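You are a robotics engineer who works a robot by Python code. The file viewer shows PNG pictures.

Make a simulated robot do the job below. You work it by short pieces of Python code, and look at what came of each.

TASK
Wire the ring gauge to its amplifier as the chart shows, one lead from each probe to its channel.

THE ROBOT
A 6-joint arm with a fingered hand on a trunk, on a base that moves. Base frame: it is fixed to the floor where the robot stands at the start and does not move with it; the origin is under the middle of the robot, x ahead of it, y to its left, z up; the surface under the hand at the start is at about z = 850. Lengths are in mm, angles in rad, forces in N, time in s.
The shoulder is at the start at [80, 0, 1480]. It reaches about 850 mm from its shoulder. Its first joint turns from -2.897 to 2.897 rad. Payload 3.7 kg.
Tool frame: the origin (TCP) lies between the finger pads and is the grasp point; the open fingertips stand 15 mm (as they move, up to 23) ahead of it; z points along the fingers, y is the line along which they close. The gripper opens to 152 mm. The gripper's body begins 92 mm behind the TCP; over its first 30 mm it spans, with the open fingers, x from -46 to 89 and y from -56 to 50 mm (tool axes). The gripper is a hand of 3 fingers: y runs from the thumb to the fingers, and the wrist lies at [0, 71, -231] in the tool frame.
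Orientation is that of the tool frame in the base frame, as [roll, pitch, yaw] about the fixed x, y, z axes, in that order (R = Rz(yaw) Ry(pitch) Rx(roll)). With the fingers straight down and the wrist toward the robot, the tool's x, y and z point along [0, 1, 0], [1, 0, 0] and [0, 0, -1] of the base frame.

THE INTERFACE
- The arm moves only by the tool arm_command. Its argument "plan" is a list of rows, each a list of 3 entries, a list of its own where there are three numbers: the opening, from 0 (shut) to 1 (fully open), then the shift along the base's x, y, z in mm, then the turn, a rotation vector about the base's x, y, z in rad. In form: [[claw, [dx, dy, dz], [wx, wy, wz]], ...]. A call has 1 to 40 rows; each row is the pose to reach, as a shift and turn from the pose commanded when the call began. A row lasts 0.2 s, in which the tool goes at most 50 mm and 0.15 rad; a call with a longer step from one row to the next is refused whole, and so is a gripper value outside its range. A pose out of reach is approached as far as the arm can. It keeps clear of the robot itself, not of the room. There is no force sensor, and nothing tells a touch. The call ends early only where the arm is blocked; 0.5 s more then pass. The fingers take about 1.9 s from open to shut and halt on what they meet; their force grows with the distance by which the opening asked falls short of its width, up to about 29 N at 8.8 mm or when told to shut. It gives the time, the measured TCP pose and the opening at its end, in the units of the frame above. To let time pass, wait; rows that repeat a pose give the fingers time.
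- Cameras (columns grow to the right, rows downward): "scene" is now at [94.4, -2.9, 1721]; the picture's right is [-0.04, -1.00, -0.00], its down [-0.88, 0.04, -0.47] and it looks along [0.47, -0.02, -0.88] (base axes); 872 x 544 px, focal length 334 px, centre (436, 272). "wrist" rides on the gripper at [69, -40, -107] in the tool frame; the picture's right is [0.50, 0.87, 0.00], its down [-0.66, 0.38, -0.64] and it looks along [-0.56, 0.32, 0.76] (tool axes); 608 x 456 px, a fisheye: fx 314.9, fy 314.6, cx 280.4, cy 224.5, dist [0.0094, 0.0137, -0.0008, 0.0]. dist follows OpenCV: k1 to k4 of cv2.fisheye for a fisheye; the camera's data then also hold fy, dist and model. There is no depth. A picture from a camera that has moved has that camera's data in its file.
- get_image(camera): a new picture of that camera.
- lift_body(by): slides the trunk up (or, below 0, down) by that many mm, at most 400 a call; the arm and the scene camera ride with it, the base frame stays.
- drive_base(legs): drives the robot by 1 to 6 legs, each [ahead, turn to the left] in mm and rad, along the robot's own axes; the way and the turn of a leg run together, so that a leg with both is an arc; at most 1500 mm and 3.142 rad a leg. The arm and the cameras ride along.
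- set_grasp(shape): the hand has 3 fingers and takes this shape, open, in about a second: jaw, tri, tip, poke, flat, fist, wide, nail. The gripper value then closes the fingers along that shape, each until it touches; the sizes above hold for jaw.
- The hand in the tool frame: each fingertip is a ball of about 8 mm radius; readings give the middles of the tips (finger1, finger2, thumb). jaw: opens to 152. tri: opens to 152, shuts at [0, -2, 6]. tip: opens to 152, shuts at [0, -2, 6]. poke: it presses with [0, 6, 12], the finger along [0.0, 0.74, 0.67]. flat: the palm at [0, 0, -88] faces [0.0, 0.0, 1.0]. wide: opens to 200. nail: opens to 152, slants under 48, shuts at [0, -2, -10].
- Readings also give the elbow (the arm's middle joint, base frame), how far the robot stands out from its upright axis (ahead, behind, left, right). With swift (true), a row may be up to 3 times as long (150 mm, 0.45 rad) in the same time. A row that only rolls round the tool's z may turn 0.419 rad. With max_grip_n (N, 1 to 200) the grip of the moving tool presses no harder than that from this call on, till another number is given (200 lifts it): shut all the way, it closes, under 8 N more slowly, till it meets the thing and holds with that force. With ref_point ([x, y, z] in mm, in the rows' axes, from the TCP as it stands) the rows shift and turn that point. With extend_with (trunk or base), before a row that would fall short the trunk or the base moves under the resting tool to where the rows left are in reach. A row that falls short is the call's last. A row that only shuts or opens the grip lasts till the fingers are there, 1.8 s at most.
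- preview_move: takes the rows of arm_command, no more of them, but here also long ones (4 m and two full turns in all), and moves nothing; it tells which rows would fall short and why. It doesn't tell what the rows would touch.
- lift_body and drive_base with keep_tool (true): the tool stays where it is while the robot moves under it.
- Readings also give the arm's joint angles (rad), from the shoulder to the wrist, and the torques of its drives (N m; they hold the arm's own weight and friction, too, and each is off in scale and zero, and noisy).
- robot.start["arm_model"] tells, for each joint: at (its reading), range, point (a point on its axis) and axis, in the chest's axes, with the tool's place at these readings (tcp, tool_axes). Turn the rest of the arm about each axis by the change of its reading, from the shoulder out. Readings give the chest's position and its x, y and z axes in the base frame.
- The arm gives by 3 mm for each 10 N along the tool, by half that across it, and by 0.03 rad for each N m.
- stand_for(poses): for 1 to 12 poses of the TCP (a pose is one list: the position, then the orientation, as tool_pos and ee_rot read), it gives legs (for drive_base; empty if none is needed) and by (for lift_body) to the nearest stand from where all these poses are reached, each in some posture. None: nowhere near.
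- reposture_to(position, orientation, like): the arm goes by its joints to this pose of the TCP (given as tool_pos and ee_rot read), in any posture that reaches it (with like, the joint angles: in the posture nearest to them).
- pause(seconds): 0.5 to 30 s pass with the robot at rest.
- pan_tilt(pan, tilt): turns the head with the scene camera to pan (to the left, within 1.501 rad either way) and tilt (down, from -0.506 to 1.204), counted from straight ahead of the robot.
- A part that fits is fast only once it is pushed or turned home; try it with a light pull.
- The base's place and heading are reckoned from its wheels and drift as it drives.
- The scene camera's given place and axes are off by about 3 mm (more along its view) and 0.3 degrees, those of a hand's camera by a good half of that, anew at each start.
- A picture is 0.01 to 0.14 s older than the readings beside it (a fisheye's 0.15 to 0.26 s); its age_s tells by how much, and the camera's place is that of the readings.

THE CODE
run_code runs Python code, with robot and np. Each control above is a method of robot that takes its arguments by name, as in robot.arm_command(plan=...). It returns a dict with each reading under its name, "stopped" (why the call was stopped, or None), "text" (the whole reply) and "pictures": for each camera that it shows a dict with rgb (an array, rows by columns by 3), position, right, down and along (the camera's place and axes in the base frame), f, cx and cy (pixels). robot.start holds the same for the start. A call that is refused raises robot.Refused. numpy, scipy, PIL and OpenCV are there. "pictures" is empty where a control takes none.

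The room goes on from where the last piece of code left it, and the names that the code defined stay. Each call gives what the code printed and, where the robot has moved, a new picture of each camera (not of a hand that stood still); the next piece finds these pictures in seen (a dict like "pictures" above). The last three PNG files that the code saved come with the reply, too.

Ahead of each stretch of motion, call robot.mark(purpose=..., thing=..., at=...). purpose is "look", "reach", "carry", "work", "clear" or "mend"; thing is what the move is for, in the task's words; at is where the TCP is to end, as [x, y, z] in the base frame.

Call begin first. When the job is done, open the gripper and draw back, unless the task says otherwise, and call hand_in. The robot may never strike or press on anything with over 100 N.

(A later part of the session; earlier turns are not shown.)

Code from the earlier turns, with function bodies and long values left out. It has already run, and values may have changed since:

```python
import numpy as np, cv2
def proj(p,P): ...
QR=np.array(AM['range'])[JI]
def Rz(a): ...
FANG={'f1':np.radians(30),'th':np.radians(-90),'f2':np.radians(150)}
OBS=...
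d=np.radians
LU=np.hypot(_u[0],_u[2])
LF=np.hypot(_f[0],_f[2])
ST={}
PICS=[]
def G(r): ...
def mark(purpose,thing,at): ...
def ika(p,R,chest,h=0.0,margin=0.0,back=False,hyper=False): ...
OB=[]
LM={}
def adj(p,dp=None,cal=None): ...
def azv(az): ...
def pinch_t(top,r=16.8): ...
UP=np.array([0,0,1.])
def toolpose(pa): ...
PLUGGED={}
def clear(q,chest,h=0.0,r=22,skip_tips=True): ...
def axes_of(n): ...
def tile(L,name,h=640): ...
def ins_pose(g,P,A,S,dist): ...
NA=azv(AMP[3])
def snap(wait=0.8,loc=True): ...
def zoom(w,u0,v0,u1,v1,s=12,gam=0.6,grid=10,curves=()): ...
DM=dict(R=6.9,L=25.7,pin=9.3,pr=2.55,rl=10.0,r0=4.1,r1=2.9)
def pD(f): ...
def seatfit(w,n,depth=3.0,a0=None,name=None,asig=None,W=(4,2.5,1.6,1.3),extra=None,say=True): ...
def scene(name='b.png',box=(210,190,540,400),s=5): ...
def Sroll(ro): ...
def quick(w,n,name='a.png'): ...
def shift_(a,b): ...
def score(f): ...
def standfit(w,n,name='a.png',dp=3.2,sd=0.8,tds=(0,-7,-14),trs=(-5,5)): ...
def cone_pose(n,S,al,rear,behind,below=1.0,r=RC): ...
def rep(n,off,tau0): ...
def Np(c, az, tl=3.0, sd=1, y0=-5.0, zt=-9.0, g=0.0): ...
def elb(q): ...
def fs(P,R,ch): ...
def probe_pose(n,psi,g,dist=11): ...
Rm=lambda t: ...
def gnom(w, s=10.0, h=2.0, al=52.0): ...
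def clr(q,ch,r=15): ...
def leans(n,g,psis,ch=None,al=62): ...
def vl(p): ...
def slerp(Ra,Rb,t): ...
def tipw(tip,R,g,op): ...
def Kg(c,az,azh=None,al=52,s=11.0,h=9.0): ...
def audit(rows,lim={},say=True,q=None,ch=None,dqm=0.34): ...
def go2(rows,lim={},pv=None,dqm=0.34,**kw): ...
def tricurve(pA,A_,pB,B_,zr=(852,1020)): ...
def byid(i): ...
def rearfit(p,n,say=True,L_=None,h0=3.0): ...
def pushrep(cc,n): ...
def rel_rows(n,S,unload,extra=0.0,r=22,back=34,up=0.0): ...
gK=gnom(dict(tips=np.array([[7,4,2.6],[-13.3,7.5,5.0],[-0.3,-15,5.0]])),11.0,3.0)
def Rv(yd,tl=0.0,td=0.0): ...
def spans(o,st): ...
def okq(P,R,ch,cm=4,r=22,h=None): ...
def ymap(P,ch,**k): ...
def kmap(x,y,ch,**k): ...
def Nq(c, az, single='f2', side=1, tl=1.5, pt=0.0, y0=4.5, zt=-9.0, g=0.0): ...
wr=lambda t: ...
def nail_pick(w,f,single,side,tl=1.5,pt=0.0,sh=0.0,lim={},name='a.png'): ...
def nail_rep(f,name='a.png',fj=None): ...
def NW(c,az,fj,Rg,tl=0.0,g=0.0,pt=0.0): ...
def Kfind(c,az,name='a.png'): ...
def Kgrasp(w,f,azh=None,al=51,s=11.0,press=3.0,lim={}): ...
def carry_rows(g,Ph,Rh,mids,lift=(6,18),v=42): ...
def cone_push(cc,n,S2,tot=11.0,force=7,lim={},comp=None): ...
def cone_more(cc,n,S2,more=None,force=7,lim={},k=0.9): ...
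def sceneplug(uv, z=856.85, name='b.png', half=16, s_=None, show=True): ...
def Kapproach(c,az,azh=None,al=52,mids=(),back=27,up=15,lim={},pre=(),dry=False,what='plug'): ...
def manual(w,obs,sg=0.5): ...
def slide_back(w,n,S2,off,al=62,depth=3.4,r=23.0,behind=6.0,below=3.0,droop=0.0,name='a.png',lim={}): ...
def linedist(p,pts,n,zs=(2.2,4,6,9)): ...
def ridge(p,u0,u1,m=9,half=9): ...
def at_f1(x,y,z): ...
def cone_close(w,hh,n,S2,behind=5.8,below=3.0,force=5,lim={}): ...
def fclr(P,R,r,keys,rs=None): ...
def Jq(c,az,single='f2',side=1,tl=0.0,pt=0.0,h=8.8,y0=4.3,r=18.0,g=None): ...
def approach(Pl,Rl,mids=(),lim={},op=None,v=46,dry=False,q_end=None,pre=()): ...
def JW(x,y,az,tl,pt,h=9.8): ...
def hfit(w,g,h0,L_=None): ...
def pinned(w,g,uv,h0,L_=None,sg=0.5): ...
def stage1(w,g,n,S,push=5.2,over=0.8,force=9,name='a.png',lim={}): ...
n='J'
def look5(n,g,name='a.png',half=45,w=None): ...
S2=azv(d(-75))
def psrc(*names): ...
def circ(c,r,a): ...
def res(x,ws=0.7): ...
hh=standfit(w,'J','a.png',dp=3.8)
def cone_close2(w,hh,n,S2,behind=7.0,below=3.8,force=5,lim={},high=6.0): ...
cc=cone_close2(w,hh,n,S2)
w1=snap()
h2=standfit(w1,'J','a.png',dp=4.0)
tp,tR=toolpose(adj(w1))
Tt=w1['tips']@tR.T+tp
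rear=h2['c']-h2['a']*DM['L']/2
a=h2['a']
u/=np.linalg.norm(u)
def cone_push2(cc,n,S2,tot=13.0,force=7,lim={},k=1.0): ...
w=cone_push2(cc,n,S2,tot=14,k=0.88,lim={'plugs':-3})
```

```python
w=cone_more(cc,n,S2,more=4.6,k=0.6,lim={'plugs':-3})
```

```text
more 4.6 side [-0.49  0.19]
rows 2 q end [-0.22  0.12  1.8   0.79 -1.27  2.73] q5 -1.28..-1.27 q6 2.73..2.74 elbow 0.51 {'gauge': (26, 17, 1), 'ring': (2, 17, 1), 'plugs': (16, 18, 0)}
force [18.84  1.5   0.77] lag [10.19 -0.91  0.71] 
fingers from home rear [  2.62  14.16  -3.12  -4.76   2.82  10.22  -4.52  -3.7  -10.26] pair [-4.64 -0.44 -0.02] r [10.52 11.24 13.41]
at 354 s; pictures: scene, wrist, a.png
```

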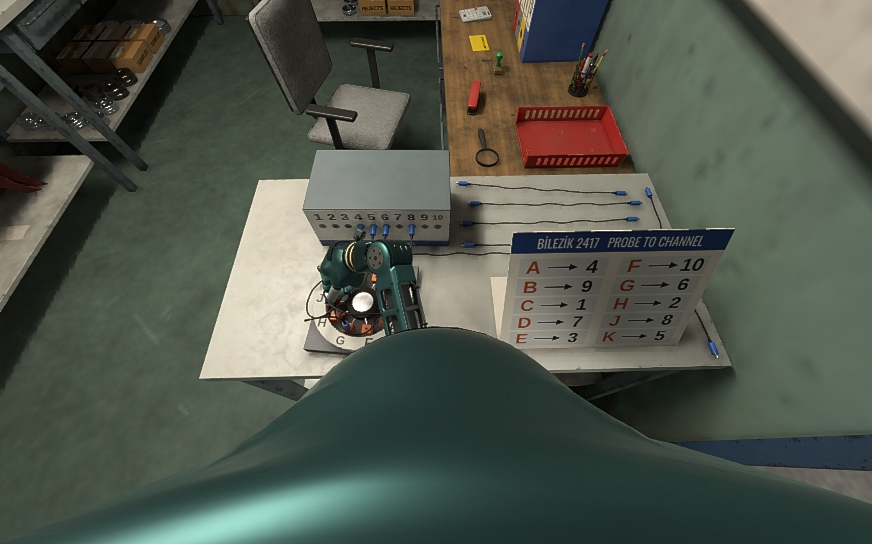

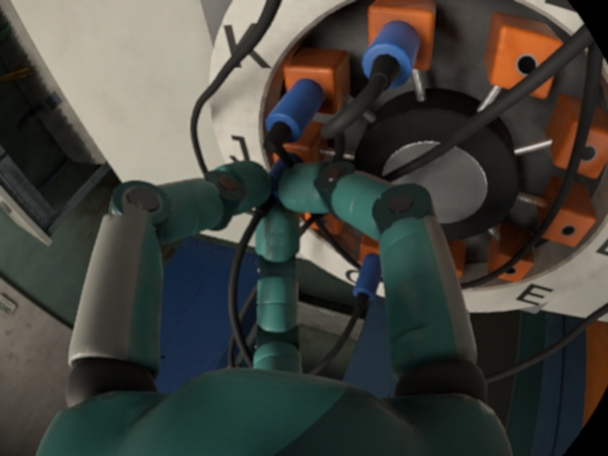

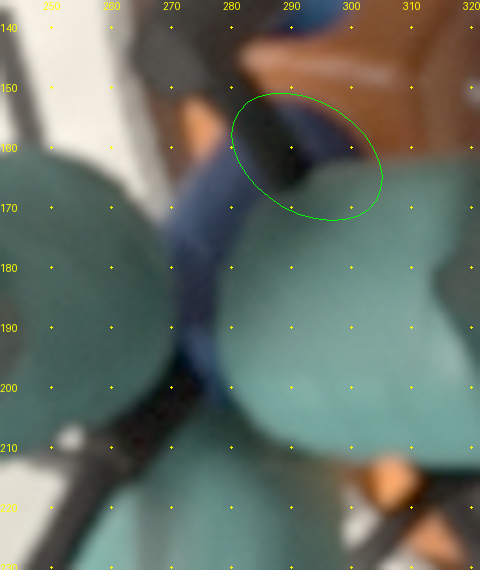

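```python
rows=rel_rows(n,S2,9.0,extra=0,r=23,back=26)
rows[-2]=(rows[-2][0],Rz(0.05)@rows[-2][1],rows[-2][2]); rows[-1]=(rows[-1][0],Rz(0.12)@rows[-1][1],rows[-1][2])
mark('clear','plug in probe J',rows[-1][0])
go2(rows,{'ring':-6,'amp':-6,'plugs':-6},pv=False,max_grip_n=12)
w=snap(); hh=quick(w,n); print(ST['q'])
```

```text
rows 5 q end [-0.17  0.21  1.84  0.86 -1.47  2.72] q5 -1.47..-1.28 q6 2.72..2.77 elbow 0.52 {'ring': (6, 17, 0), 'plugs': (16, 18, 0)}
J: tip depth 9.0 right -0.4 down -0.4; tilt right 0.3 down 0.5; rms 0.45 n 53 [1.  1.4]
[-0.17  0.19  1.85  0.86 -1.46  2.72]
at 356 s; pictures: scene, wrist, a.png
```

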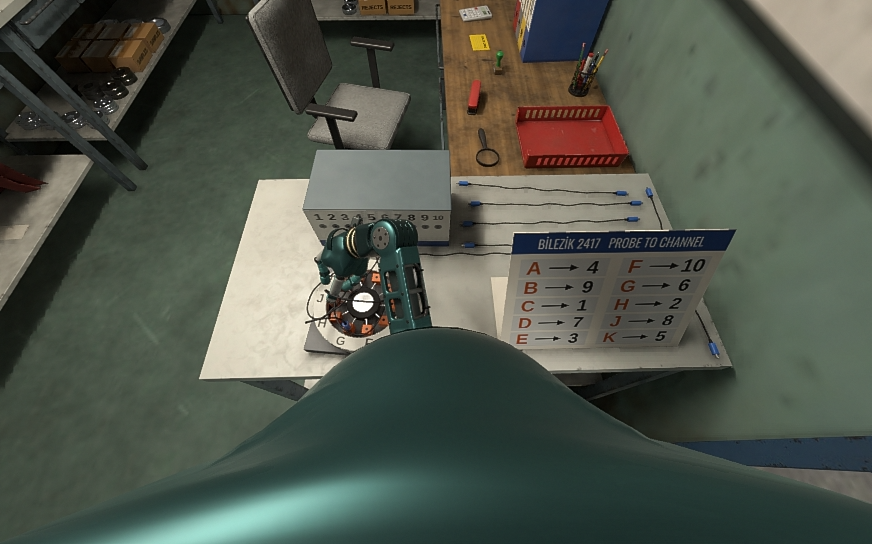

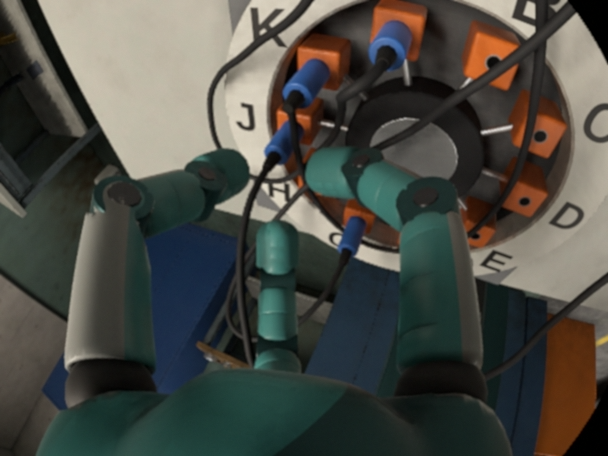

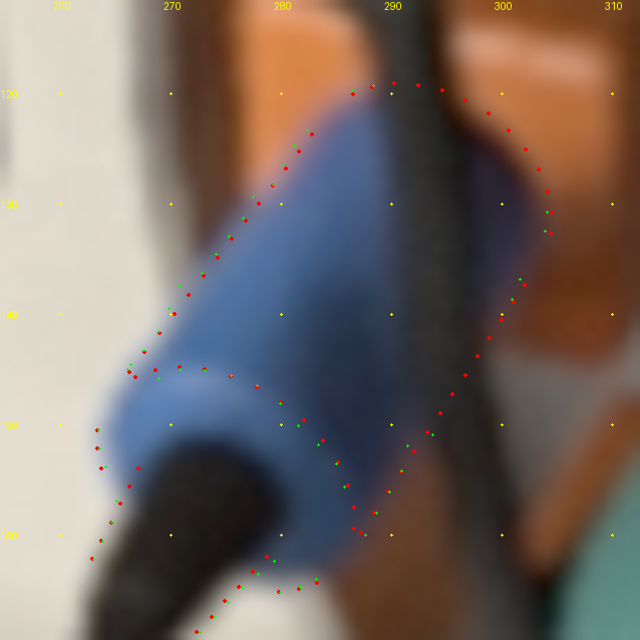

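```python
ims=[]
for m_ in ('K','A','G','J'):
    L_=[]; f_=seatfit(w,m_,9.5,asig=2,name=L_,W=(3,2,1.4)); 
    m=proj(adj(w),LM[m_]); ims.append(zoom(w,m[0]-40,m[1]-22,m[0]+22,m[1]+52,s=6,gam=0.55,curves=[(proj(adj(w),circ(LM[m_]+UP*z,6.85,UP)),(0,255,0)) for z in (0,DM['L'])]))
tile(ims,'a.png',h=440)
print([o[1] for o in OB if o[0] is w])
```

```text
K: tip depth 8.1 right -0.7 down -0.7; tilt right 0.5 down -1.0; rms 0.39 n 56 [0.9 1.1]
A: tip depth 10.3 right -0.6 down -0.4; tilt right 0.9 down -0.8; rms 0.37 n 68 [1.  0.5]
G: tip depth 9.6 right -0.4 down -0.1; tilt right -0.0 down 0.7; rms 0.37 n 64 [0.7 1.1]
J: tip depth 9.0 right -0.5 down -0.4; tilt right 0.3 down 0.4; rms 0.46 n 53 [0.9 1.2]
['D']
at 356 s; pictures: a.png
```

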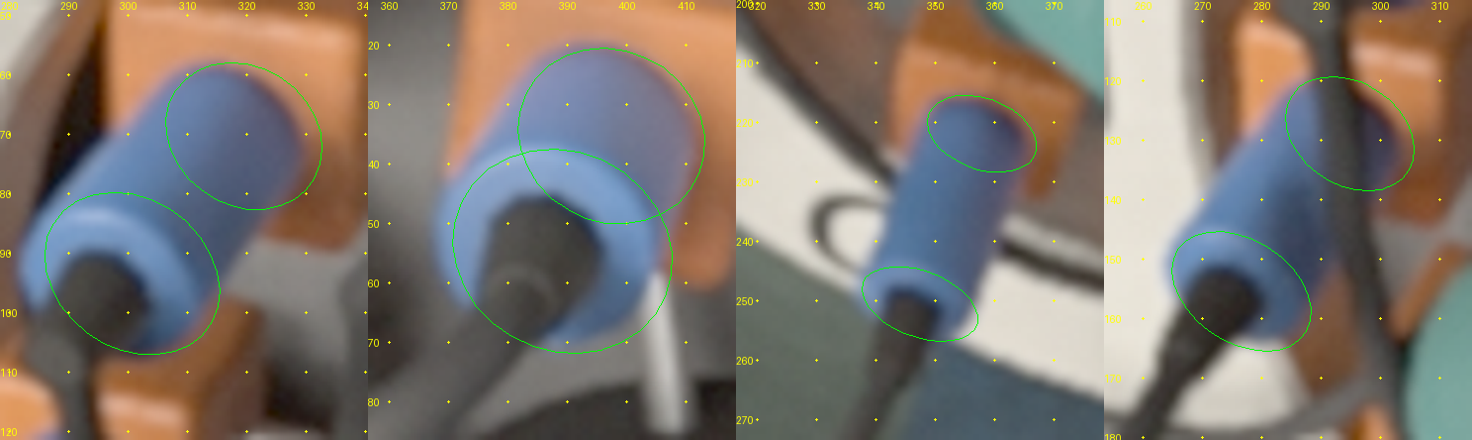

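```python
print(type(PICS),len(PICS)); P_=list(PICS.values()) if isinstance(PICS,dict) else PICS
print(P_[-1].keys())
for p in P_[-45:]:
    try:
        if p['rgb'].shape[0]!=456: continue
        pa=adj(p); m=proj(pa,LM['K']); dist=np.linalg.norm(np.asarray(pa['position'])-LM['K'])
        if not(60<m[0]<520 and 25<m[1]<300) or dist>260: continue
        o=[]
        for m_ in ('K','A'):
            f_=seatfit(p,m_,9.5,asig=2,say=False,W=(3,2,1.4)); o.append('%s %.1f (n%d rms%.2f)'%(m_,f_['depth'],f_['n'],f_['rms']))
        print(p['id'],np.round(m),round(dist),o,[o_[1] for o_ in OB if o_[0] is p])
    except Exception as e: print(p.get('id'),'err',e)
```

```text
<class 'list'> 182
dict_keys(['position', 'right', 'down', 'along', 'f', 'cx', 'cy', 'fy', 'dist', 'model', 'age_s', 'rgb', 'tcp', 'R', 'tips', 'q', 'id', 'dp'])
P173 [322.  88.] 133 ['K 9.6 (n41 rms0.41)', 'A 10.1 (n69 rms0.46)'] ['D', 'J']
P174 [296. 112.] 124 ['K 9.5 (n60 rms0.41)', 'A 9.6 (n63 rms0.52)'] ['D']
P175 [324.  84.] 141 ['K 9.2 (n70 rms0.39)', 'A 10.3 (n65 rms0.38)'] ['C', 'D']
P176 [321.  81.] 139 ['K 8.3 (n57 rms0.41)', 'A 10.6 (n66 rms0.42)'] ['D', 'E']
P177 [340.  66.] 144 ['K 8.6 (n52 rms0.35)', 'A 10.5 (n61 rms0.51)'] ['D']
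P178 [333.  78.] 135 ['K 9.0 (n54 rms0.32)', 'A 10.1 (n66 rms0.49)'] ['B', 'D']
P179 [312.  90.] 134 ['K 8.7 (n54 rms0.36)', 'A 10.6 (n64 rms0.35)'] ['D']
P180 [311.  92.] 132 ['K 8.1 (n55 rms0.33)', 'A 10.2 (n65 rms0.39)'] ['D']
P181 [319.  71.] 162 ['K 8.1 (n56 rms0.39)', 'A 10.3 (n68 rms0.37)'] ['D']
at 356 s; pictures: none, as the robot has not moved
```

```python
ims=[]; byid={p['id']:p for p in PICS}
for i_ in ('P173','P175','P176','P178','P180','P181'):
    p=byid[i_]; pa=adj(p); m=proj(pa,LM['K']); f_=seatfit(p,'K',9.5,asig=6,say=False,W=(3,2,1.4)); fA=seatfit(p,'A',9.5,asig=6,say=False,W=(3,2,1.4))
    print(i_,'K %.1f'%f_['depth'],np.round(f_['tilt'],1),np.round(f_['c']-LM['K'],2),'A %.1f'%fA['depth'],np.round(fA['tilt'],1),np.round(fA['c']-LM['A'],2))
    ims.append(zoom(p,m[0]-48,m[1]-28,m[0]+32,m[1]+52,s=6,gam=0.55,curves=[(proj(pa,circ(LM['K']+UP*z,6.85,UP)),(0,255,0)) for z in (0,DM['L'])]))
tile(ims[:3],'a.png',h=480); tile(ims[3:],'b.png',h=480)
```

```text
Traceback (most recent call last):
  File "code288", line 1, in <module>
    ims=[]; byid={p['id']:p for p in PICS}
                  ~^^^^^^
KeyError: 'id'
at 356 s; pictures: none, as the robot has not moved
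```

```python
ims=[]; byid={p.get('id'):p for p in PICS}
for i_ in ('P173','P175','P176','P178','P180','P181'):
    p=byid[i_]; pa=adj(p); m=proj(pa,LM['K']); f_=seatfit(p,'K',9.5,asig=6,say=False,W=(3,2,1.4)); fA=seatfit(p,'A',9.5,asig=6,say=False,W=(3,2,1.4))
    print(i_,'K %.1f'%f_['depth'],np.round(f_['tilt'],1),np.round(f_['c']-LM['K'],2),'A %.1f'%fA['depth'],np.round(fA['tilt'],1),np.round(fA['c']-LM['A'],2))
    ims.append(zoom(p,m[0]-48,m[1]-28,m[0]+32,m[1]+52,s=6,gam=0.55,curves=[(proj(pa,circ(LM['K']+UP*z,6.85,UP)),(0,255,0)) for z in (0,DM['L'])]))
tile(ims[:3],'a.png',h=480); tile(ims[3:],'b.png',h=480)
```

```text
P173 K 9.6 [-0.2 -0.7] [-0.07  0.13 12.81] A 10.1 [ 1.  -0.6] [-0.39  0.51 12.28]
P175 K 9.4 [ 0.4 -1.9] [-0.09  0.87 13.02] A 10.3 [ 1.1 -0.8] [ 0.01  0.78 12.06]
P176 K 8.4 [-0.3 -1.5] [ 0.23  0.7  13.99] A 10.7 [ 1.2 -0.9] [ 0.14  0.94 11.73]
P178 K 9.1 [-0.1 -1.7] [-0.19  0.36 13.31] A 10.1 [ 0.8 -0.8] [-0.15  0.24 12.27]
P180 K 8.1 [-0.9 -0.8] [ 0.26  0.35 14.31] A 10.3 [ 1.  -0.9] [-0.15  0.76 12.14]
P181 K 9.0 [ 2.  -2.8] [-0.29  1.43 13.34] A 10.5 [ 0.9 -0.9] [ 0.09  0.99 11.89]
at 356 s; pictures: a.png, b.png
```

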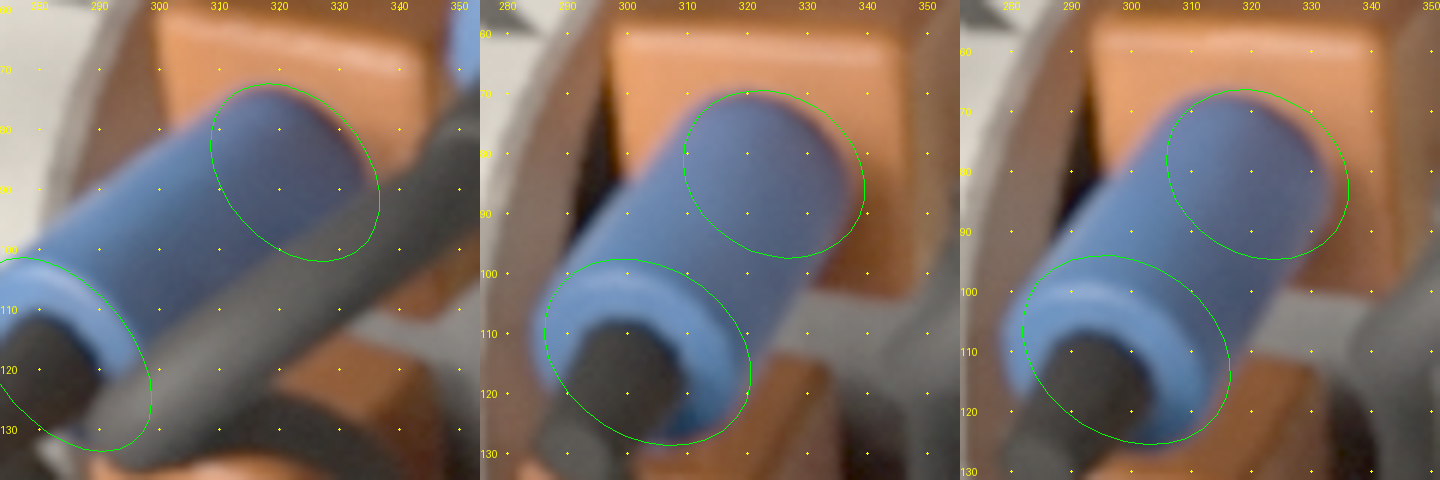

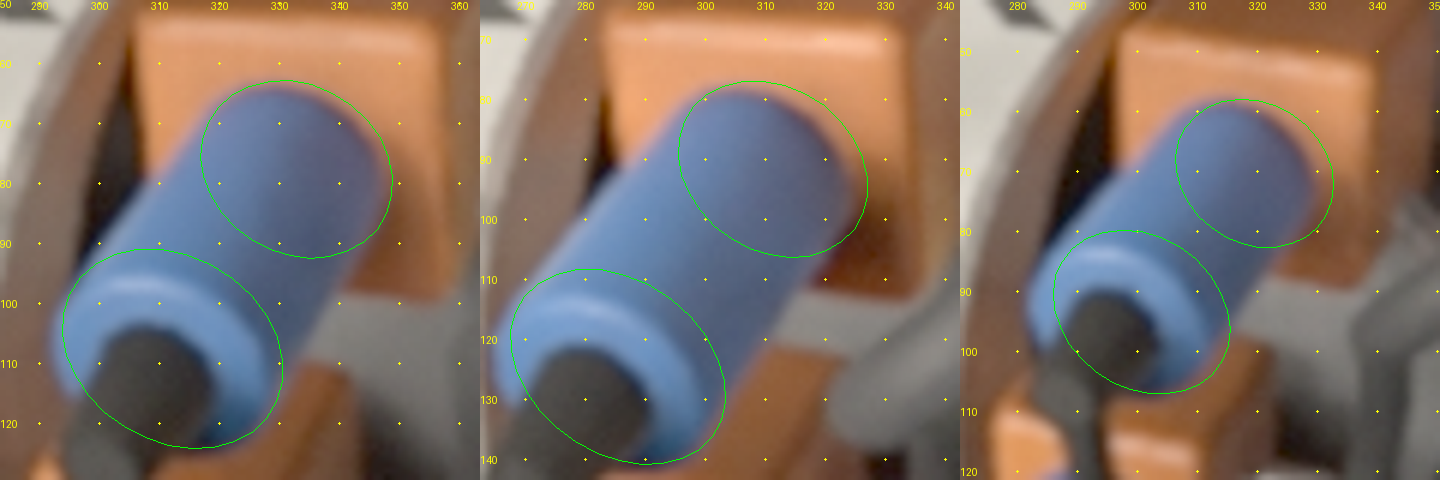

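```python
PLUGGED['J']=(LM['J'].copy(),UP.copy())
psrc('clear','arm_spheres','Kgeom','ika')
print(ST['chest'],ST['h'],OBS.keys() if hasattr(OBS,'keys') else OBS)
s_=scene('b.png',box=(280,160,760,390),s=3)
```

```text
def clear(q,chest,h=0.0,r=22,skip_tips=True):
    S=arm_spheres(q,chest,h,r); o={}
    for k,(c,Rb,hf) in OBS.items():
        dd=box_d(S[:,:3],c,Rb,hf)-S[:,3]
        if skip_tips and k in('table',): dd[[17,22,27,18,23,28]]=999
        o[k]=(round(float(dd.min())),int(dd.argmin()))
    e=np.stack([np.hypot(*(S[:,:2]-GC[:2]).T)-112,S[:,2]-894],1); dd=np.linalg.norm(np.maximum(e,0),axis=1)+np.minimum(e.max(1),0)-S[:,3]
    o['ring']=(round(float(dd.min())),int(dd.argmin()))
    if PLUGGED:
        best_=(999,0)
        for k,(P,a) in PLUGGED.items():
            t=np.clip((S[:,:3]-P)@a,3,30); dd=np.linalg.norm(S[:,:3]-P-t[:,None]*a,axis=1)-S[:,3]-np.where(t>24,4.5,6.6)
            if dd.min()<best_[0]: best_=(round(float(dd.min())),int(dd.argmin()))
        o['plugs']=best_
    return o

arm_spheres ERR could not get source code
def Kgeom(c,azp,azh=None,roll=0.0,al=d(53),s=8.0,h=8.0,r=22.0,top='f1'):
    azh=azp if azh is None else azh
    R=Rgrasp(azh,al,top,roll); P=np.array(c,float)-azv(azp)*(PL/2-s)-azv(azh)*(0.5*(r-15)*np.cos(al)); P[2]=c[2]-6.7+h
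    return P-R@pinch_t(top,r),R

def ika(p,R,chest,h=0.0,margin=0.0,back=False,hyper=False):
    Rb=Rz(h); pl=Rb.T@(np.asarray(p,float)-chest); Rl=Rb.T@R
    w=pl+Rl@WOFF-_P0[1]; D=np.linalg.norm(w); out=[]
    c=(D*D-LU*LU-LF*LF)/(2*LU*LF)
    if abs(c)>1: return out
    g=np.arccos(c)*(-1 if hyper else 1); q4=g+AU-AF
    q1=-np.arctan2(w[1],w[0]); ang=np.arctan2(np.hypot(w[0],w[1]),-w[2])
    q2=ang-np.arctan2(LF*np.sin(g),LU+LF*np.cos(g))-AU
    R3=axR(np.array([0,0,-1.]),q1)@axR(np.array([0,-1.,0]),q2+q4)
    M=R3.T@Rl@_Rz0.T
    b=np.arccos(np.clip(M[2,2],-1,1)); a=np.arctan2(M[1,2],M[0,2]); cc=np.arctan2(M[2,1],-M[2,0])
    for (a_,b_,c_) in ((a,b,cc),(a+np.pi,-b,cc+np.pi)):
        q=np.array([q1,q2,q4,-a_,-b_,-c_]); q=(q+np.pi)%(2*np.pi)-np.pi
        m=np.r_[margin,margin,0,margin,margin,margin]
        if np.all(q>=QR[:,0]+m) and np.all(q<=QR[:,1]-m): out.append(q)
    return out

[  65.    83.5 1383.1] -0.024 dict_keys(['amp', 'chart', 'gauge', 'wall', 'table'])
at 356 s; pictures: b.png
```

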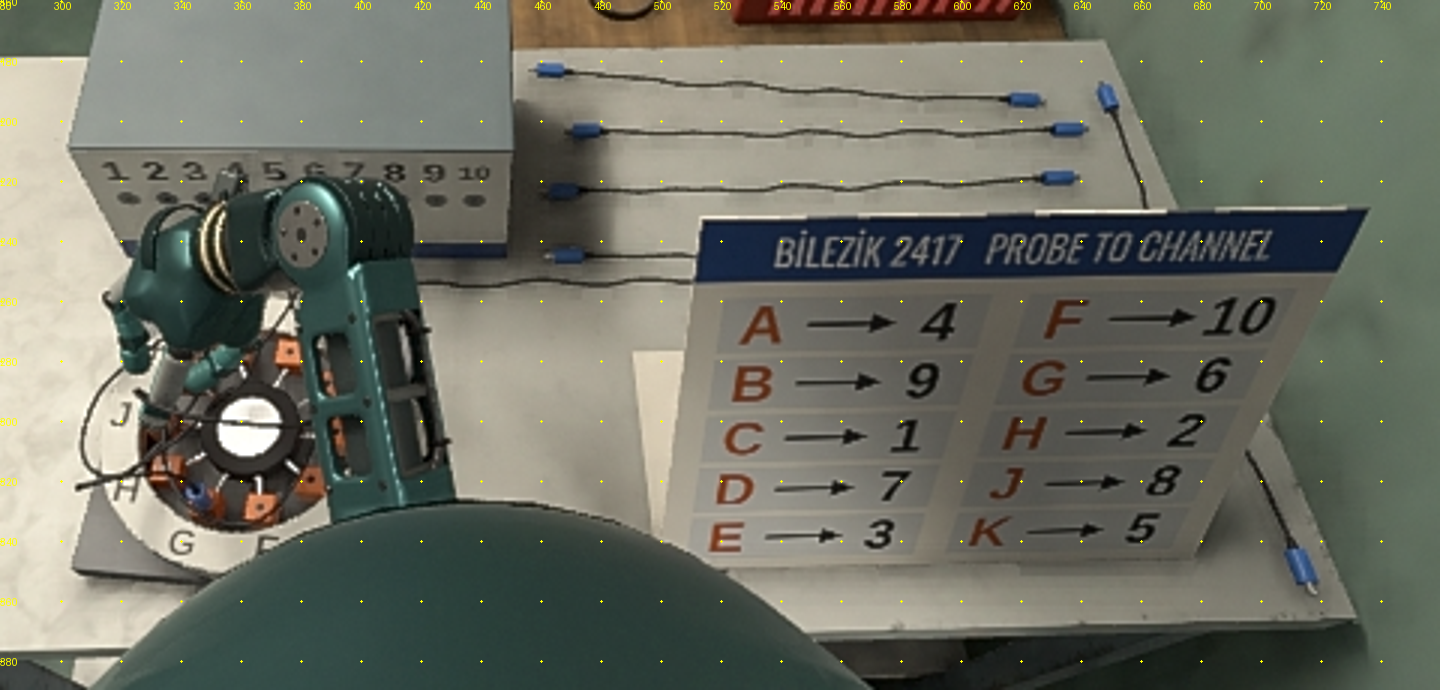

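```python
print(OBS, LU,LF, QR)
def chz(z): return np.r_[ST['chest'][:2],z]
for z in (1479,1383,1290):
    print('trunk',z)
    for x,y in ((600,-20),(560,-20),(600,-60),(600,-130),(630,-130),(600,-200),(600,-260),(650,-260),(600,-330),(700,-150),(700,-300),(630,-513),(648,-44),(721,-47),(791,-77)):
        print('  ',x,y,kmap(x,y,chz(z)),' | vert',ymap((x,y,866),chz(z)))
```

```text
{'amp': (array([761.9 , 180.04, 928.  ]), array([[ 1.  ,  0.07,  0.  ],
       [-0.07,  1.  ,  0.  ],
       [ 0.  ,  0.  ,  1.  ]]), array([100., 173.,  78.])), 'chart': (array([ 422., -296.,  981.]), array([[ 0.87,  0.05,  0.49],
       [-0.04,  1.  , -0.02],
       [-0.49,  0.  ,  0.87]]), array([  4., 210., 151.])), 'gauge': (array([483., 232., 860.]), array([[ 0.99,  0.15,  0.  ],
       [-0.15,  0.99, -0.  ],
       [-0.  ,  0.  ,  1.  ]]), array([116., 116.,  10.])), 'wall': (array([ 500., -730., 1000.]), array([[ 1.  ,  0.04,  0.  ],
       [-0.04,  1.  , -0.  ],
       [-0.  ,  0.  ,  1.  ]]), array([2000.,  100., 2000.])), 'table': (array([612., -15., 835.]), array([[ 1.  ,  0.04,  0.  ],
       [-0.04,  1.  , -0.  ],
       [-0.  ,  0.  ,  1.  ]]), array([300., 606.,  15.]))} 343.058209285237 264.0439888445022 [[-2.86  2.86]
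 [-1.15  2.16]
 [ 0.03  2.57]
 [-2.86  2.86]
 [-2.01  0.96]
 [-3.    3.  ]]
trunk 1479
   600 -20 -50..-20  | vert -180..-160 80..80 110..160
   560 -20 -80..-10  | vert -180..-170 50..160
   600 -60 -50..-30  | vert 90..150
   600 -130 -90..-60  | vert 100..100
   630 -130 -80..-60  | vert 
   600 -200 -90..-90  | vert 
   600 -260   | vert 
   650 -260   | vert 
   600 -330   | vert 
   700 -150   | vert 
   700 -300   | vert 
   630 -513   | vert 
   648 -44   | vert -180..-170
   721 -47   | vert 
   791 -77   | vert 
trunk 1383
   600 -20 -50..-20  | vert -180..-160 40..80 110..150
   560 -20 -80..-10  | vert -180..-170 60..150
   600 -60 -50..-30  | vert 20..150
   600 -130 -90..-60  | vert 50..100
   630 -130 -80..-60  | vert 70..110
   600 -200 -110..-90  | vert 
   600 -260   | vert 
   650 -260   | vert 
   600 -330   | vert 
   700 -150 -70..-60  | vert 140..140
   700 -300   | vert 
   630 -513   | vert 
   648 -44   | vert -180..-170
   721 -47   | vert -170..-160
   791 -77   | vert 
trunk 1290
   600 -20 -50..-20  | vert -180..-160 80..80 110..150
   560 -20 -80..-10  | vert -180..-170 90..150
   600 -60 -50..-30  | vert 80..150
   600 -130 -90..-60  | vert 60..110
   630 -130 -80..-60  | vert 30..120
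   600 -200 -130..-90  | vert 
   600 -260   | vert 
   650 -260 -110..-110  | vert 
   600 -330   | vert 
   700 -150 -70..-50  | vert 100..120
   700 -300   | vert 
   630 -513   | vert 
   648 -44   | vert -180..-170
   721 -47   | vert -170..-140
   791 -77   | vert
at 356 s; pictures: none, as the robot has not moved
```

```python
def kmap2(x,y,ch,azs=range(-180,180,10),sk=(0,),al=52,cm=4): return spans([az for az in azs if any(okq(*Kg((x,y,856.85),az,az+s,al),ch,cm=cm) is not None for s in sk)],10)
import time; t0=time.time()
for z in (1479,1383,1280):
    print('trunk',z,'backward')
    for x in (370,400,430,460,490):
        print('  ',x,[ (y,kmap2(x,y,chz(z),range(90,200,10))) for y in (-10,30,70)])
for z in (1383,1300,1230):
    print('trunk',z,'corner')
    for x in (560,590,620,650):
        print('  ',x,[ (y,kmap2(x,y,chz(z),range(-140,-10,10))) for y in (-60,-100,-140,-180,-220,-260,-290)])
print(time.time()-t0)
```

```text
trunk 1479 backward
   370 [(-10, ''), (30, '140..140 160..190'), (70, '120..170')]
   400 [(-10, '180..190'), (30, '180..190'), (70, '120..130')]
   430 [(-10, ''), (30, ''), (70, '')]
   460 [(-10, ''), (30, ''), (70, '')]
   490 [(-10, ''), (30, ''), (70, '')]
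trunk 1383 backward
   370 [(-10, ''), (30, ''), (70, '')]
   400 [(-10, '180..190'), (30, '190..190'), (70, '')]
   430 [(-10, '160..190'), (30, '180..190'), (70, '')]
   460 [(-10, '140..150 190..190'), (30, '190..190'), (70, '')]
   490 [(-10, ''), (30, ''), (70, '')]
trunk 1280 backward
   370 [(-10, ''), (30, ''), (70, '')]
   400 [(-10, ''), (30, ''), (70, '')]
   430 [(-10, ''), (30, ''), (70, '')]
   460 [(-10, ''), (30, ''), (70, '')]
   490 [(-10, ''), (30, ''), (70, '')]
trunk 1383 corner
   560 [(-60, '-80..-20'), (-100, '-110..-40'), (-140, '-120..-60'), (-180, '-120..-80'), (-220, '-120..-100'), (-260, ''), (-290, '')]
   590 [(-60, '-60..-30'), (-100, '-90..-40'), (-140, '-100..-60'), (-180, '-110..-80'), (-220, '-120..-100'), (-260, ''), (-290, '')]
   620 [(-60, '-40..-30'), (-100, '-50..-50'), (-140, '-90..-60'), (-180, '-100..-80'), (-220, '-110..-90'), (-260, ''), (-290, '')]
   650 [(-60, ''), (-100, ''), (-140, '-70..-60'), (-180, '-90..-70'), (-220, '-100..-90'), (-260, ''), (-290, '')]
trunk 1300 corner
   560 [(-60, '-80..-20'), (-100, '-110..-40'), (-140, '-120..-60'), (-180, '-130..-80'), (-220, '-130..-100'), (-260, ''), (-290, '')]
   590 [(-60, '-60..-30'), (-100, '-90..-40'), (-140, '-100..-60'), (-180, '-120..-80'), (-220, '-130..-100'), (-260, ''), (-290, '')]
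   620 [(-60, '-40..-30'), (-100, '-50..-50'), (-140, '-90..-60'), (-180, '-100..-80'), (-220, '-120..-90'), (-260, '-120..-120'), (-290, '')]
   650 [(-60, ''), (-100, ''), (-140, '-70..-60'), (-180, '-90..-70'), (-220, '-110..-90'), (-260, '-110..-110'), (-290, '')]
trunk 1230 corner
   560 [(-60, '-80..-20'), (-100, '-110..-40'), (-140, '-120..-60'), (-180, '-140..-80'), (-220, '-140..-100'), (-260, ''), (-290, '')]
   590 [(-60, '-60..-30'), (-100, '-90..-40'), (-140, '-100..-60'), (-180, '-120..-80'), (-220, '-140..-100'), (-260, '-130..-120'), (-290, '')]
   620 [(-60, '-40..-30'), (-100, '-50..-50'), (-140, '-90..-60'), (-180, '-100..-80'), (-220, '-130..-90'), (-260, '-130..-110'), (-290, '')]
   650 [(-60, ''), (-100, ''), (-140, '-70..-60'), (-180, '-90..-70'), (-220, '-120..-80'), (-260, '-120..-100'), (-290, '')]
0.9396495819091797
at 356 s; pictures: none, as the robot has not moved
```

```python
ZA=1006+6.85
def okq2(P,R,ch,cm=4,r=22,skip=('table','amp')):
    for q in ika(P,R,ch,ST['h'],margin=0.04):
        if abs(q[3])>2.0 or q[2]<0.3 or q[4]>-0.2 or elb(q)<0.02: continue
        c_=clear(q,ch,ST['h'],r=r)
        if min(v[0] for k,v in c_.items() if k not in skip)>=cm: return q
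for z in (1479,1383,1290,1200):
    print('trunk',z)
    for x in (700,740):
        for y in (80,180,280):
            print('  ',x,y,'K',spans([az for az in range(-180,180,10) if okq2(*Kg((x,y,ZA),az),chz(z)) is not None],10),' J:',[(sg,sd,spans([az for az in range(-30,130,10) if okq2(*Nq((x,y,ZA),az,sg,sd)[:2],chz(z)) is not None],10)) for sg in ('f1','f2','th') if sg in FANG for sd in (1,-1)])
print(FANG)
for z in (1479,1383,1290,1200):
    for nm,c in (('L7',(648,-44)),('L6',(721,-47)),('L5',(791,-77))):
        print(z,nm,[(sg,sd,np.round(q,2)) for sg in FANG for sd in (1,-1) for q in [okq(*Nq((*c,856.85),88,sg,sd)[:2],chz(z),cm=0)] if q is not None])
```

```text
trunk 1479
   700 80 K -90..50  J: [('f1', 1, '80..120'), ('f1', -1, '-20..60'), ('f2', 1, '-30..20 40..100'), ('f2', -1, '120..120'), ('th', 1, '-30..-10'), ('th', -1, '10..80 100..120')]
   700 180 K -80..60  J: [('f1', 1, '90..120'), ('f1', -1, '-30..-30 -10..60'), ('f2', 1, '-30..30 50..110'), ('f2', -1, ''), ('th', 1, '-30..-10'), ('th', -1, '30..90 110..120')]
   700 280 K -60..60  J: [('f1', 1, ''), ('f1', -1, '-30..-20 0..50'), ('f2', 1, '-10..40 60..90'), ('f2', -1, ''), ('th', 1, '-30..-10'), ('th', -1, '50..100 120..120')]
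   740 80 K -80..40  J: [('f1', 1, '110..120'), ('f1', -1, '-20..20'), ('f2', 1, '-20..20 40..70'), ('f2', -1, ''), ('th', 1, ''), ('th', -1, '40..80 100..120')]
   740 180 K -70..40  J: [('f1', 1, ''), ('f1', -1, '-30..-30 -10..20'), ('f2', 1, '-10..30 50..70'), ('f2', -1, ''), ('th', 1, ''), ('th', -1, '50..90 110..120')]
   740 280 K -50..40  J: [('f1', 1, ''), ('f1', -1, ''), ('f2', 1, ''), ('f2', -1, ''), ('th', 1, ''), ('th', -1, '90..100 120..120')]
trunk 1383
   700 80 K -100..20  J: [('f1', 1, '50..120'), ('f1', -1, '-10..80'), ('f2', 1, '-30..10 40..120'), ('f2', -1, '100..120'), ('th', 1, '-30..10'), ('th', -1, '-20..70 100..120')]
   700 180 K -90..30  J: [('f1', 1, '60..120'), ('f1', -1, '-30..-30 0..90'), ('f2', 1, '-30..20 50..120'), ('f2', -1, '110..120'), ('th', 1, '-30..20'), ('th', -1, '0..90 110..120')]
   700 280 K -70..50  J: [('f1', 1, '100..120'), ('f1', -1, '-30..-20 0..80'), ('f2', 1, '-30..30 60..120'), ('f2', -1, ''), ('th', 1, '-30..10'), ('th', -1, '30..100 120..120')]
   740 80 K -90..30  J: [('f1', 1, '80..120'), ('f1', -1, '-20..50'), ('f2', 1, '-30..20 40..100'), ('f2', -1, ''), ('th', 1, '-30..-10'), ('th', -1, '10..80 100..120')]
   740 180 K -80..60  J: [('f1', 1, '100..120'), ('f1', -1, '-30..-30 -10..60'), ('f2', 1, '-30..20 50..100'), ('f2', -1, ''), ('th', 1, '-30..-10'), ('th', -1, '30..90 110..120')]
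   740 280 K -60..60  J: [('f1', 1, ''), ('f1', -1, '-30..-20 0..40'), ('f2', 1, '-10..30 60..90'), ('f2', -1, ''), ('th', 1, '-30..-20'), ('th', -1, '60..90 120..120')]
trunk 1290
   700 80 K -110..0  J: [('f1', 1, '70..120'), ('f1', -1, '-10..50'), ('f2', 1, '-30..10 50..110'), ('f2', -1, ''), ('th', 1, '-30..-10'), ('th', -1, '10..70 110..120')]
   700 180 K -100..10  J: [('f1', 1, '70..120'), ('f1', -1, '0..60'), ('f2', 1, '-30..20 60..120'), ('f2', -1, ''), ('th', 1, '-30..0'), ('th', -1, '20..80 120..120')]
   700 280 K -80..30  J: [('f1', 1, '80..120'), ('f1', -1, '-30..-30 10..90'), ('f2', 1, '-30..30 70..120'), ('f2', -1, ''), ('th', 1, '-30..20'), ('th', -1, '20..90')]
   740 80 K -100..10  J: [('f1', 1, '70..120'), ('f1', -1, '-10..70'), ('f2', 1, '-30..10 50..110'), ('f2', -1, '110..120'), ('th', 1, '-30..0'), ('th', -1, '0..70 110..120')]
   740 180 K -90..20  J: [('f1', 1, '80..120'), ('f1', -1, '0..70'), ('f2', 1, '-30..20 60..110'), ('f2', -1, ''), ('th', 1, '-30..0'), ('th', -1, '20..80 120..120')]
   740 280 K -70..40  J: [('f1', 1, '110..120'), ('f1', -1, '-30..-30 0..60'), ('f2', 1, '-20..30 60..100'), ('f2', -1, ''), ('th', 1, '-30..-10'), ('th', -1, '40..90 120..120')]
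trunk 1200
   700 80 K -110..-40  J: [('f1', 1, '90..120'), ('f1', -1, '-10..20'), ('f2', 1, '-20..10 50..90'), ('f2', -1, ''), ('th', 1, '-30..-30'), ('th', -1, '30..70 110..120')]
   700 180 K -100..-30  J: [('f1', 1, '90..120'), ('f1', -1, '0..40'), ('f2', 1, '-20..20 60..110'), ('f2', -1, ''), ('th', 1, '-30..-20'), ('th', -1, '40..80 120..120')]
   700 280 K -80..0  J: [('f1', 1, '80..120'), ('f1', -1, '-30..-30 10..70'), ('f2', 1, '-30..30 70..120'), ('f2', -1, ''), ('th', 1, '-30..20'), ('th', -1, '20..90')]
   740 80 K -100..-20  J: [('f1', 1, '70..120'), ('f1', -1, '-10..50'), ('f2', 1, '-30..10 50..110'), ('f2', -1, ''), ('th', 1, '-30..0'), ('th', -1, '0..70 110..120')]
   740 180 K -90..-10  J: [('f1', 1, '80..120'), ('f1', -1, '0..70'), ('f2', 1, '-30..20 60..120'), ('f2', -1, ''), ('th', 1, '-30..0'), ('th', -1, '20..80 120..120')]
   740 280 K -70..10  J: [('f1', 1, '110..120'), ('f1', -1, '-30..-30 0..60'), ('f2', 1, '-20..30 60..100'), ('f2', -1, ''), ('th', 1, '-30..-10'), ('th', -1, '40..90')]
{'f1': np.float64(0.5235987755982988), 'th': np.float64(-1.5707963267948966), 'f2': np.float64(2.6179938779914944)}
1479 L7 [('th', -1, array([ 0.26,  0.56,  0.62,  0.35, -0.5 ,  2.64]))]
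1479 L6 []
1479 L5 []
1383 L7 [('th', -1, array([ 0.26,  0.44,  1.22,  0.2 , -0.96,  2.84]))]
1383 L6 []
1383 L5 []
1290 L7 [('th', -1, array([ 0.26,  0.47,  1.52,  0.17, -1.28,  2.91]))]
1290 L6 []
1290 L5 []
1200 L7 [('th', -1, array([ 0.26,  0.58,  1.69,  0.16, -1.56,  2.95]))]
1200 L6 []
1200 L5 [('th', -1, array([ 0.25,  1.12,  0.56,  0.19, -0.98,  2.86]))]
at 356 s; pictures: none, as the robot has not moved
```

```python
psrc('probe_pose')
sv=dict(PLUGGED)
def pclear(n,psi,ch,g=gK):
    o=[]
    for P,R,r in ((*probe_pose(n,psi,g,-3),14),(*cone_pose(n,azv(d(psi)),62,LM[n]+UP*(DM['L']+6),6,3),23),(*cone_pose(n,azv(d(psi)),62,LM[n]+UP*DM['L'],4,1.5),12)):
        s=[q for q in ika(P,R,ch,ST['h'],margin=0.04) if abs(q[3])<2.0 and q[2]>0.2 and elb(q)>0.02]
        if not s: return None
        c=clear(s[0],ch,ST['h'],r=r); o.append((min(c['plugs'][0],c['amp'][0],c['chart'][0]),c['ring'][0]))
    return min(x[0] for x in o),min(x[1] for x in o)
def cclear(n,ro,ch,g=gK):
    o=[]
    for P,R,r in ((*ins_pose(g,LM[n],NA,Sroll(ro),-3),14),(*cone_pose(n,Sroll(ro),62,LM[n]-NA*(DM['L']+6),6,3),23),(*cone_pose(n,Sroll(ro),62,LM[n]-NA*DM['L'],4,1.5),12)):
        s=[q for q in ika(P,R,ch,ST['h'],margin=0.04) if abs(q[3])<2.0 and q[2]>0.2 and elb(q)>0.02]
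        if not s: return None
        c=clear(s[0],ch,ST['h'],r=r); o.append((c['plugs'][0],c['amp'][0]))
    return [x[0] for x in o],min(x[1] for x in o)
for full in (0,1):
    for n_ in 'BCDEFH':
        PLUGGED.clear(); PLUGGED.update(sv)
        if full:
            for k in 'BCDEFH':
                if k!=n_: PLUGGED[k]=(LM[k].copy(),UP.copy())
        for z in (1383,1479): print(full,n_,z,[(psi,c) for psi in range(-180,180,15) for c in [pclear(n_,psi,chz(z))] if c is not None])
PLUGGED.clear(); PLUGGED.update(sv)
for n_,pl in (('s7',()),('s9',()),('s9',('s10',)),('s10',()),('s10',('s9',)),('s3',()),('s3',('s2',)),('s2',('s3',)),('s2',('s1',)),('s2',('s1','s3')),('s1',('s2',))):
    for k in pl: PLUGGED[k]=(LM[k].copy(),-NA)
    print(n_,pl,[(ro,cclear(n_,ro,chz(1383))) for ro in (-40,-27,-10,8,27,42)]); PLUGGED.clear(); PLUGGED.update(sv)
```

```text
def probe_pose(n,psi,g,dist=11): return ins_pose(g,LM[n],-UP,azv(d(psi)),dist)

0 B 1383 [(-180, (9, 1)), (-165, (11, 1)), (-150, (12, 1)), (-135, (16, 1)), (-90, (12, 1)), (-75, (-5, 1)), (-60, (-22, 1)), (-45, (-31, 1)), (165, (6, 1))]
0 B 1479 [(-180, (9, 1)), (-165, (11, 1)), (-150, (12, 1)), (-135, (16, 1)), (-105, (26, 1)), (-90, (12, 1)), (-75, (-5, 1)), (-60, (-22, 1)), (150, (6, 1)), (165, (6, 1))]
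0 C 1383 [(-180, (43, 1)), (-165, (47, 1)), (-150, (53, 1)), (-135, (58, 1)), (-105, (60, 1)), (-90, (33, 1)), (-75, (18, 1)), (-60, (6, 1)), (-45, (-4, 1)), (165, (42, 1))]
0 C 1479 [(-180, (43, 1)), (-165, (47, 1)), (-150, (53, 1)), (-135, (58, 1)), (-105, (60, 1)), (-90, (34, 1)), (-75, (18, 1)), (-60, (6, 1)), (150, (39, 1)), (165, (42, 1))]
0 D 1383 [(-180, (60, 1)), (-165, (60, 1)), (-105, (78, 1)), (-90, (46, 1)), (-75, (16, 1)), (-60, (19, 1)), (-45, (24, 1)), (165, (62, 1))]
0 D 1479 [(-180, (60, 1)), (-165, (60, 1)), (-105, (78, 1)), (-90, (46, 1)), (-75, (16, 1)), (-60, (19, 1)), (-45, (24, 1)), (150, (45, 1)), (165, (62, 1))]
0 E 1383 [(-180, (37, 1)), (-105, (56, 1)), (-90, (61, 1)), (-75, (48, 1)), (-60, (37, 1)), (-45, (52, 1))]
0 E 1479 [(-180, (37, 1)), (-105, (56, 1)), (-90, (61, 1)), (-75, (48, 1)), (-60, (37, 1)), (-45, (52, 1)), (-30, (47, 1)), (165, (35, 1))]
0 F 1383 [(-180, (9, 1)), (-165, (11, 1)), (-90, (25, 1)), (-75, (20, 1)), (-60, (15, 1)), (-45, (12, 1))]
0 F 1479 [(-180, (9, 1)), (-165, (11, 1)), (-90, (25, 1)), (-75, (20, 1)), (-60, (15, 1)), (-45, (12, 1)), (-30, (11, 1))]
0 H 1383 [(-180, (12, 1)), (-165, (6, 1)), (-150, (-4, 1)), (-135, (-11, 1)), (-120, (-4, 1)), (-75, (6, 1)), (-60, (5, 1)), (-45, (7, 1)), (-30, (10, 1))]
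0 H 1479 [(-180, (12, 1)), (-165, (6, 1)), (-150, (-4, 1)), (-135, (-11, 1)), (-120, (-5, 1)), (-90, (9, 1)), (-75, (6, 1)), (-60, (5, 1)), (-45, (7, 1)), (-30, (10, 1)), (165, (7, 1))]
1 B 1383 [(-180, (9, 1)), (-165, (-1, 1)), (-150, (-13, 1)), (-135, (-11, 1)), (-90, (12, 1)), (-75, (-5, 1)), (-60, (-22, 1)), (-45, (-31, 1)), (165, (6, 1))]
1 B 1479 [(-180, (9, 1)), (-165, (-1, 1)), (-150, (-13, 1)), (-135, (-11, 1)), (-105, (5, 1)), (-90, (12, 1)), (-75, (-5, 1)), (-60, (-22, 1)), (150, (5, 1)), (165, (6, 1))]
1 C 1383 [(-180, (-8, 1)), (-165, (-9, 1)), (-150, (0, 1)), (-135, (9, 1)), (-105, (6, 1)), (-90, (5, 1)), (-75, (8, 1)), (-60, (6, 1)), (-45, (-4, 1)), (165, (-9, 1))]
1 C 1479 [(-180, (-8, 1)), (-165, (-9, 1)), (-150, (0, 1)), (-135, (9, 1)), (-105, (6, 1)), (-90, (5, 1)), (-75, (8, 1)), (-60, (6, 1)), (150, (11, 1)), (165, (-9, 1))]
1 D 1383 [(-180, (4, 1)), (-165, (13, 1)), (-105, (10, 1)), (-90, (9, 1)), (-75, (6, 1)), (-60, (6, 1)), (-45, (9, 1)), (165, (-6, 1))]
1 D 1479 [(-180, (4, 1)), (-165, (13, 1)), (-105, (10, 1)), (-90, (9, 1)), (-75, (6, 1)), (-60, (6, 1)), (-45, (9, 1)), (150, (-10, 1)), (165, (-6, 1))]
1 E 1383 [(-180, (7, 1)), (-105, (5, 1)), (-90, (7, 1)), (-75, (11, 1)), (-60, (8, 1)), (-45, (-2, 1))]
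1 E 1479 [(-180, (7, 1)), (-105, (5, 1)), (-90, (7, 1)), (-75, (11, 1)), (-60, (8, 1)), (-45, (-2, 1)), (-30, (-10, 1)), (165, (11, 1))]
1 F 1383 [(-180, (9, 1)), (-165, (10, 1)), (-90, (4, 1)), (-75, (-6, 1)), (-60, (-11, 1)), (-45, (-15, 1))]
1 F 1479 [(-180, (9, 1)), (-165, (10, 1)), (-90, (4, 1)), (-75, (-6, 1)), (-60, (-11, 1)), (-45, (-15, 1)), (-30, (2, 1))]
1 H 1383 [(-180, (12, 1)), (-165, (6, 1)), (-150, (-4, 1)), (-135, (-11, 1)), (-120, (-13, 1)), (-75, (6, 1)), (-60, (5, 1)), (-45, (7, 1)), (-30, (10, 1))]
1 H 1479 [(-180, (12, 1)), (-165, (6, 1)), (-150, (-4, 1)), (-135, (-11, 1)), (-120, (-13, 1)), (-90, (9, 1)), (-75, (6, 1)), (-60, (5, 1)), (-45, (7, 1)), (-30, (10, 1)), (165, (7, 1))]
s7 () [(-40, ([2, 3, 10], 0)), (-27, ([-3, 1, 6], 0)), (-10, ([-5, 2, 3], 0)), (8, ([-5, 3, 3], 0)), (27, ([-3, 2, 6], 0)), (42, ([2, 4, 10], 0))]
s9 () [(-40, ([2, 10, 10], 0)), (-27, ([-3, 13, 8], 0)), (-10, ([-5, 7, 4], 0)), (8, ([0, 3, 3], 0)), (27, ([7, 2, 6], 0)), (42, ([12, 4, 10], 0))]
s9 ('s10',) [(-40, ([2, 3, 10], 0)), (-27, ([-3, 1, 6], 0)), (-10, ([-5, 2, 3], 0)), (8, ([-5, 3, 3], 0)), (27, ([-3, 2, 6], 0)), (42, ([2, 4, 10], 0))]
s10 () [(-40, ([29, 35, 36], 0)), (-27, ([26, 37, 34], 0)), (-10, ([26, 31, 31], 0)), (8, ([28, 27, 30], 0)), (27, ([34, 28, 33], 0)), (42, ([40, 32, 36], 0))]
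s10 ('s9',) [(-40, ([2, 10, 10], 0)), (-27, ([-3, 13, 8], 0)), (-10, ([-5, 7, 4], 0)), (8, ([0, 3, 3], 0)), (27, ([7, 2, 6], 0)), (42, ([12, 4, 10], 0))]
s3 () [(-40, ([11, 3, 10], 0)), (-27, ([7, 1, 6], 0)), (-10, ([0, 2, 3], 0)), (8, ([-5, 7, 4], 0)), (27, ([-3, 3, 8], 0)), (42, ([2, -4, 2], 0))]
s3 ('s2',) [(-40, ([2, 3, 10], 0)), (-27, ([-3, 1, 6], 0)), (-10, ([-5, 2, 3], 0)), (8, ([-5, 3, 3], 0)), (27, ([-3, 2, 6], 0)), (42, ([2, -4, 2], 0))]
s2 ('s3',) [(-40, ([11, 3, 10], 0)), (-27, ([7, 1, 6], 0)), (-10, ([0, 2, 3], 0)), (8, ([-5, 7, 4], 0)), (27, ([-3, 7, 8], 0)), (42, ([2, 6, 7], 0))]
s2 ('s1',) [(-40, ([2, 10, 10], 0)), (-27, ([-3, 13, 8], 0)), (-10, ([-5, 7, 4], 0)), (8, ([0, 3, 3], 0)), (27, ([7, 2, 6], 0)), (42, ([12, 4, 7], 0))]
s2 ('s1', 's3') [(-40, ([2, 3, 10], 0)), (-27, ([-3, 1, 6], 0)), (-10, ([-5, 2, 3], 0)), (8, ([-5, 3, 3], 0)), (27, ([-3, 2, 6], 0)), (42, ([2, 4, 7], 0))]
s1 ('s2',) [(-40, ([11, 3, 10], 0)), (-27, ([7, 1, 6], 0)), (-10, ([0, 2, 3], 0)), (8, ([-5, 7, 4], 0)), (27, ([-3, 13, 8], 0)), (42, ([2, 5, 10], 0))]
at 356 s; pictures: none, as the robot has not moved
```

```python
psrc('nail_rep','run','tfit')
c7=np.array([648,-44,856.85])
for sg in FANG:
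    for sd in (1,-1):
        for tl in (-8,0,8,15):
            P,R,_=Nq(c7,88,sg,sd,tl)
            for q in ika(P,R,ST['chest'],ST['h'],margin=0.03):
                if abs(q[3])<2 and q[2]>0.2:
                    c_=clear(q,ST['chest'],ST['h'],r=22)
                    if min(c_['amp'][0],c_['chart'][0])>-10: print(sg,sd,tl,np.round(q,2),c_['amp'],c_['chart'])
Pn,Rn,_=Nq(c7,88,'th',-1,1.5)
Pa,Ra=ST['cp'].copy(),ST['cR'].copy(); print(Pa,Ra[:,2])
rows=approach(Pn+[-8,0,185],Rn,mids=[(0.1,Pa-Ra[:,2]*45+UP*35,G(23)),(0.45,(540,160,1060),G(30))],op=G(60),dry=True)
```

```text
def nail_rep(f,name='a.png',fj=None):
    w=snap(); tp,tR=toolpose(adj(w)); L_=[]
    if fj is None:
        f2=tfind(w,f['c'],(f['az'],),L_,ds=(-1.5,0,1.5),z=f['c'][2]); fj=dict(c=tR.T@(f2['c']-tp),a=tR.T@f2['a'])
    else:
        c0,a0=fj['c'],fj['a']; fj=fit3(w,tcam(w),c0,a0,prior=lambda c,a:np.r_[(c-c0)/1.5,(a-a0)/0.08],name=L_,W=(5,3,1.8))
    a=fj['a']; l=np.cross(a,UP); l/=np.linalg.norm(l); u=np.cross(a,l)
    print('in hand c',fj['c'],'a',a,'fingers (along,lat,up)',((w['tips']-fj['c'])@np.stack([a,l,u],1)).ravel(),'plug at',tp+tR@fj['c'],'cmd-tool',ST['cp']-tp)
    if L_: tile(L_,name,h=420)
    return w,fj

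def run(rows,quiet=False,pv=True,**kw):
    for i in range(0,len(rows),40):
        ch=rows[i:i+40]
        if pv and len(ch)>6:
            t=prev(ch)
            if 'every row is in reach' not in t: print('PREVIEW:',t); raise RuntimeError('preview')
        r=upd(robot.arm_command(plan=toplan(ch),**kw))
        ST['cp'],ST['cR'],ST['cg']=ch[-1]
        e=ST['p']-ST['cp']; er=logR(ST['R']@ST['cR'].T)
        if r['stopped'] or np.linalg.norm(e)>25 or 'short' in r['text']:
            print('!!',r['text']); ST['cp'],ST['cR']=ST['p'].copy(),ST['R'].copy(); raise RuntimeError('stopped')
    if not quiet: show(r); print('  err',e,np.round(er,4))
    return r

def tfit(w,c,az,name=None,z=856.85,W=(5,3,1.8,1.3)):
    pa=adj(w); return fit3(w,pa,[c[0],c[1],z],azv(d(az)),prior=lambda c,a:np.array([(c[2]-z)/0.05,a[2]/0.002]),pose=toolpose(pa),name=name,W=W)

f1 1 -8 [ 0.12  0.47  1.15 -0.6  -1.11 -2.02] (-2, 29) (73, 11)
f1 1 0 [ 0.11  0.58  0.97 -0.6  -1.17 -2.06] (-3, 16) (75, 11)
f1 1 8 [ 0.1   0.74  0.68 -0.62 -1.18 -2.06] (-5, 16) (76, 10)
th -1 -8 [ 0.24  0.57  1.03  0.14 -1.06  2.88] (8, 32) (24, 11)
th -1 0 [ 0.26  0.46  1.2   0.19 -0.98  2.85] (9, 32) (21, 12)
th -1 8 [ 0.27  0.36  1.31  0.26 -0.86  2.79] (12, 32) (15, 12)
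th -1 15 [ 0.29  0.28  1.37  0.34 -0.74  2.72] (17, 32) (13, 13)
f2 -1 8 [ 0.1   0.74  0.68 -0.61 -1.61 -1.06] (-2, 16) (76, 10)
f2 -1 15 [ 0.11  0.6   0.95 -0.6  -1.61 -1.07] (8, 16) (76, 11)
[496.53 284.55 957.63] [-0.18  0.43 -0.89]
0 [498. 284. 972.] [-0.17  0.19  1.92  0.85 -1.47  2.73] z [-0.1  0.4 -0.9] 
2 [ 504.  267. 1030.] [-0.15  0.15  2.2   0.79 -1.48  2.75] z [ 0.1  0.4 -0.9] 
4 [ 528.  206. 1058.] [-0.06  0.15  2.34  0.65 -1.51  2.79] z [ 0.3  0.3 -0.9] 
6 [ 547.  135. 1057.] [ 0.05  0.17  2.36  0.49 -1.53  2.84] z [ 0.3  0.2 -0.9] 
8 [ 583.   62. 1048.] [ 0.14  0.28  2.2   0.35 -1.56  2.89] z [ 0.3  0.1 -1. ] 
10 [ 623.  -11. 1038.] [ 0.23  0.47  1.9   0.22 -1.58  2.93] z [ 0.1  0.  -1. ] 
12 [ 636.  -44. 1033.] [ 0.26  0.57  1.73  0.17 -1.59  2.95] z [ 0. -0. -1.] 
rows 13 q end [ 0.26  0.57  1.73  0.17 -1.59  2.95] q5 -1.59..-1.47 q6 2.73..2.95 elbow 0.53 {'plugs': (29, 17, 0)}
at 356 s; pictures: none, as the robot has not moved
```

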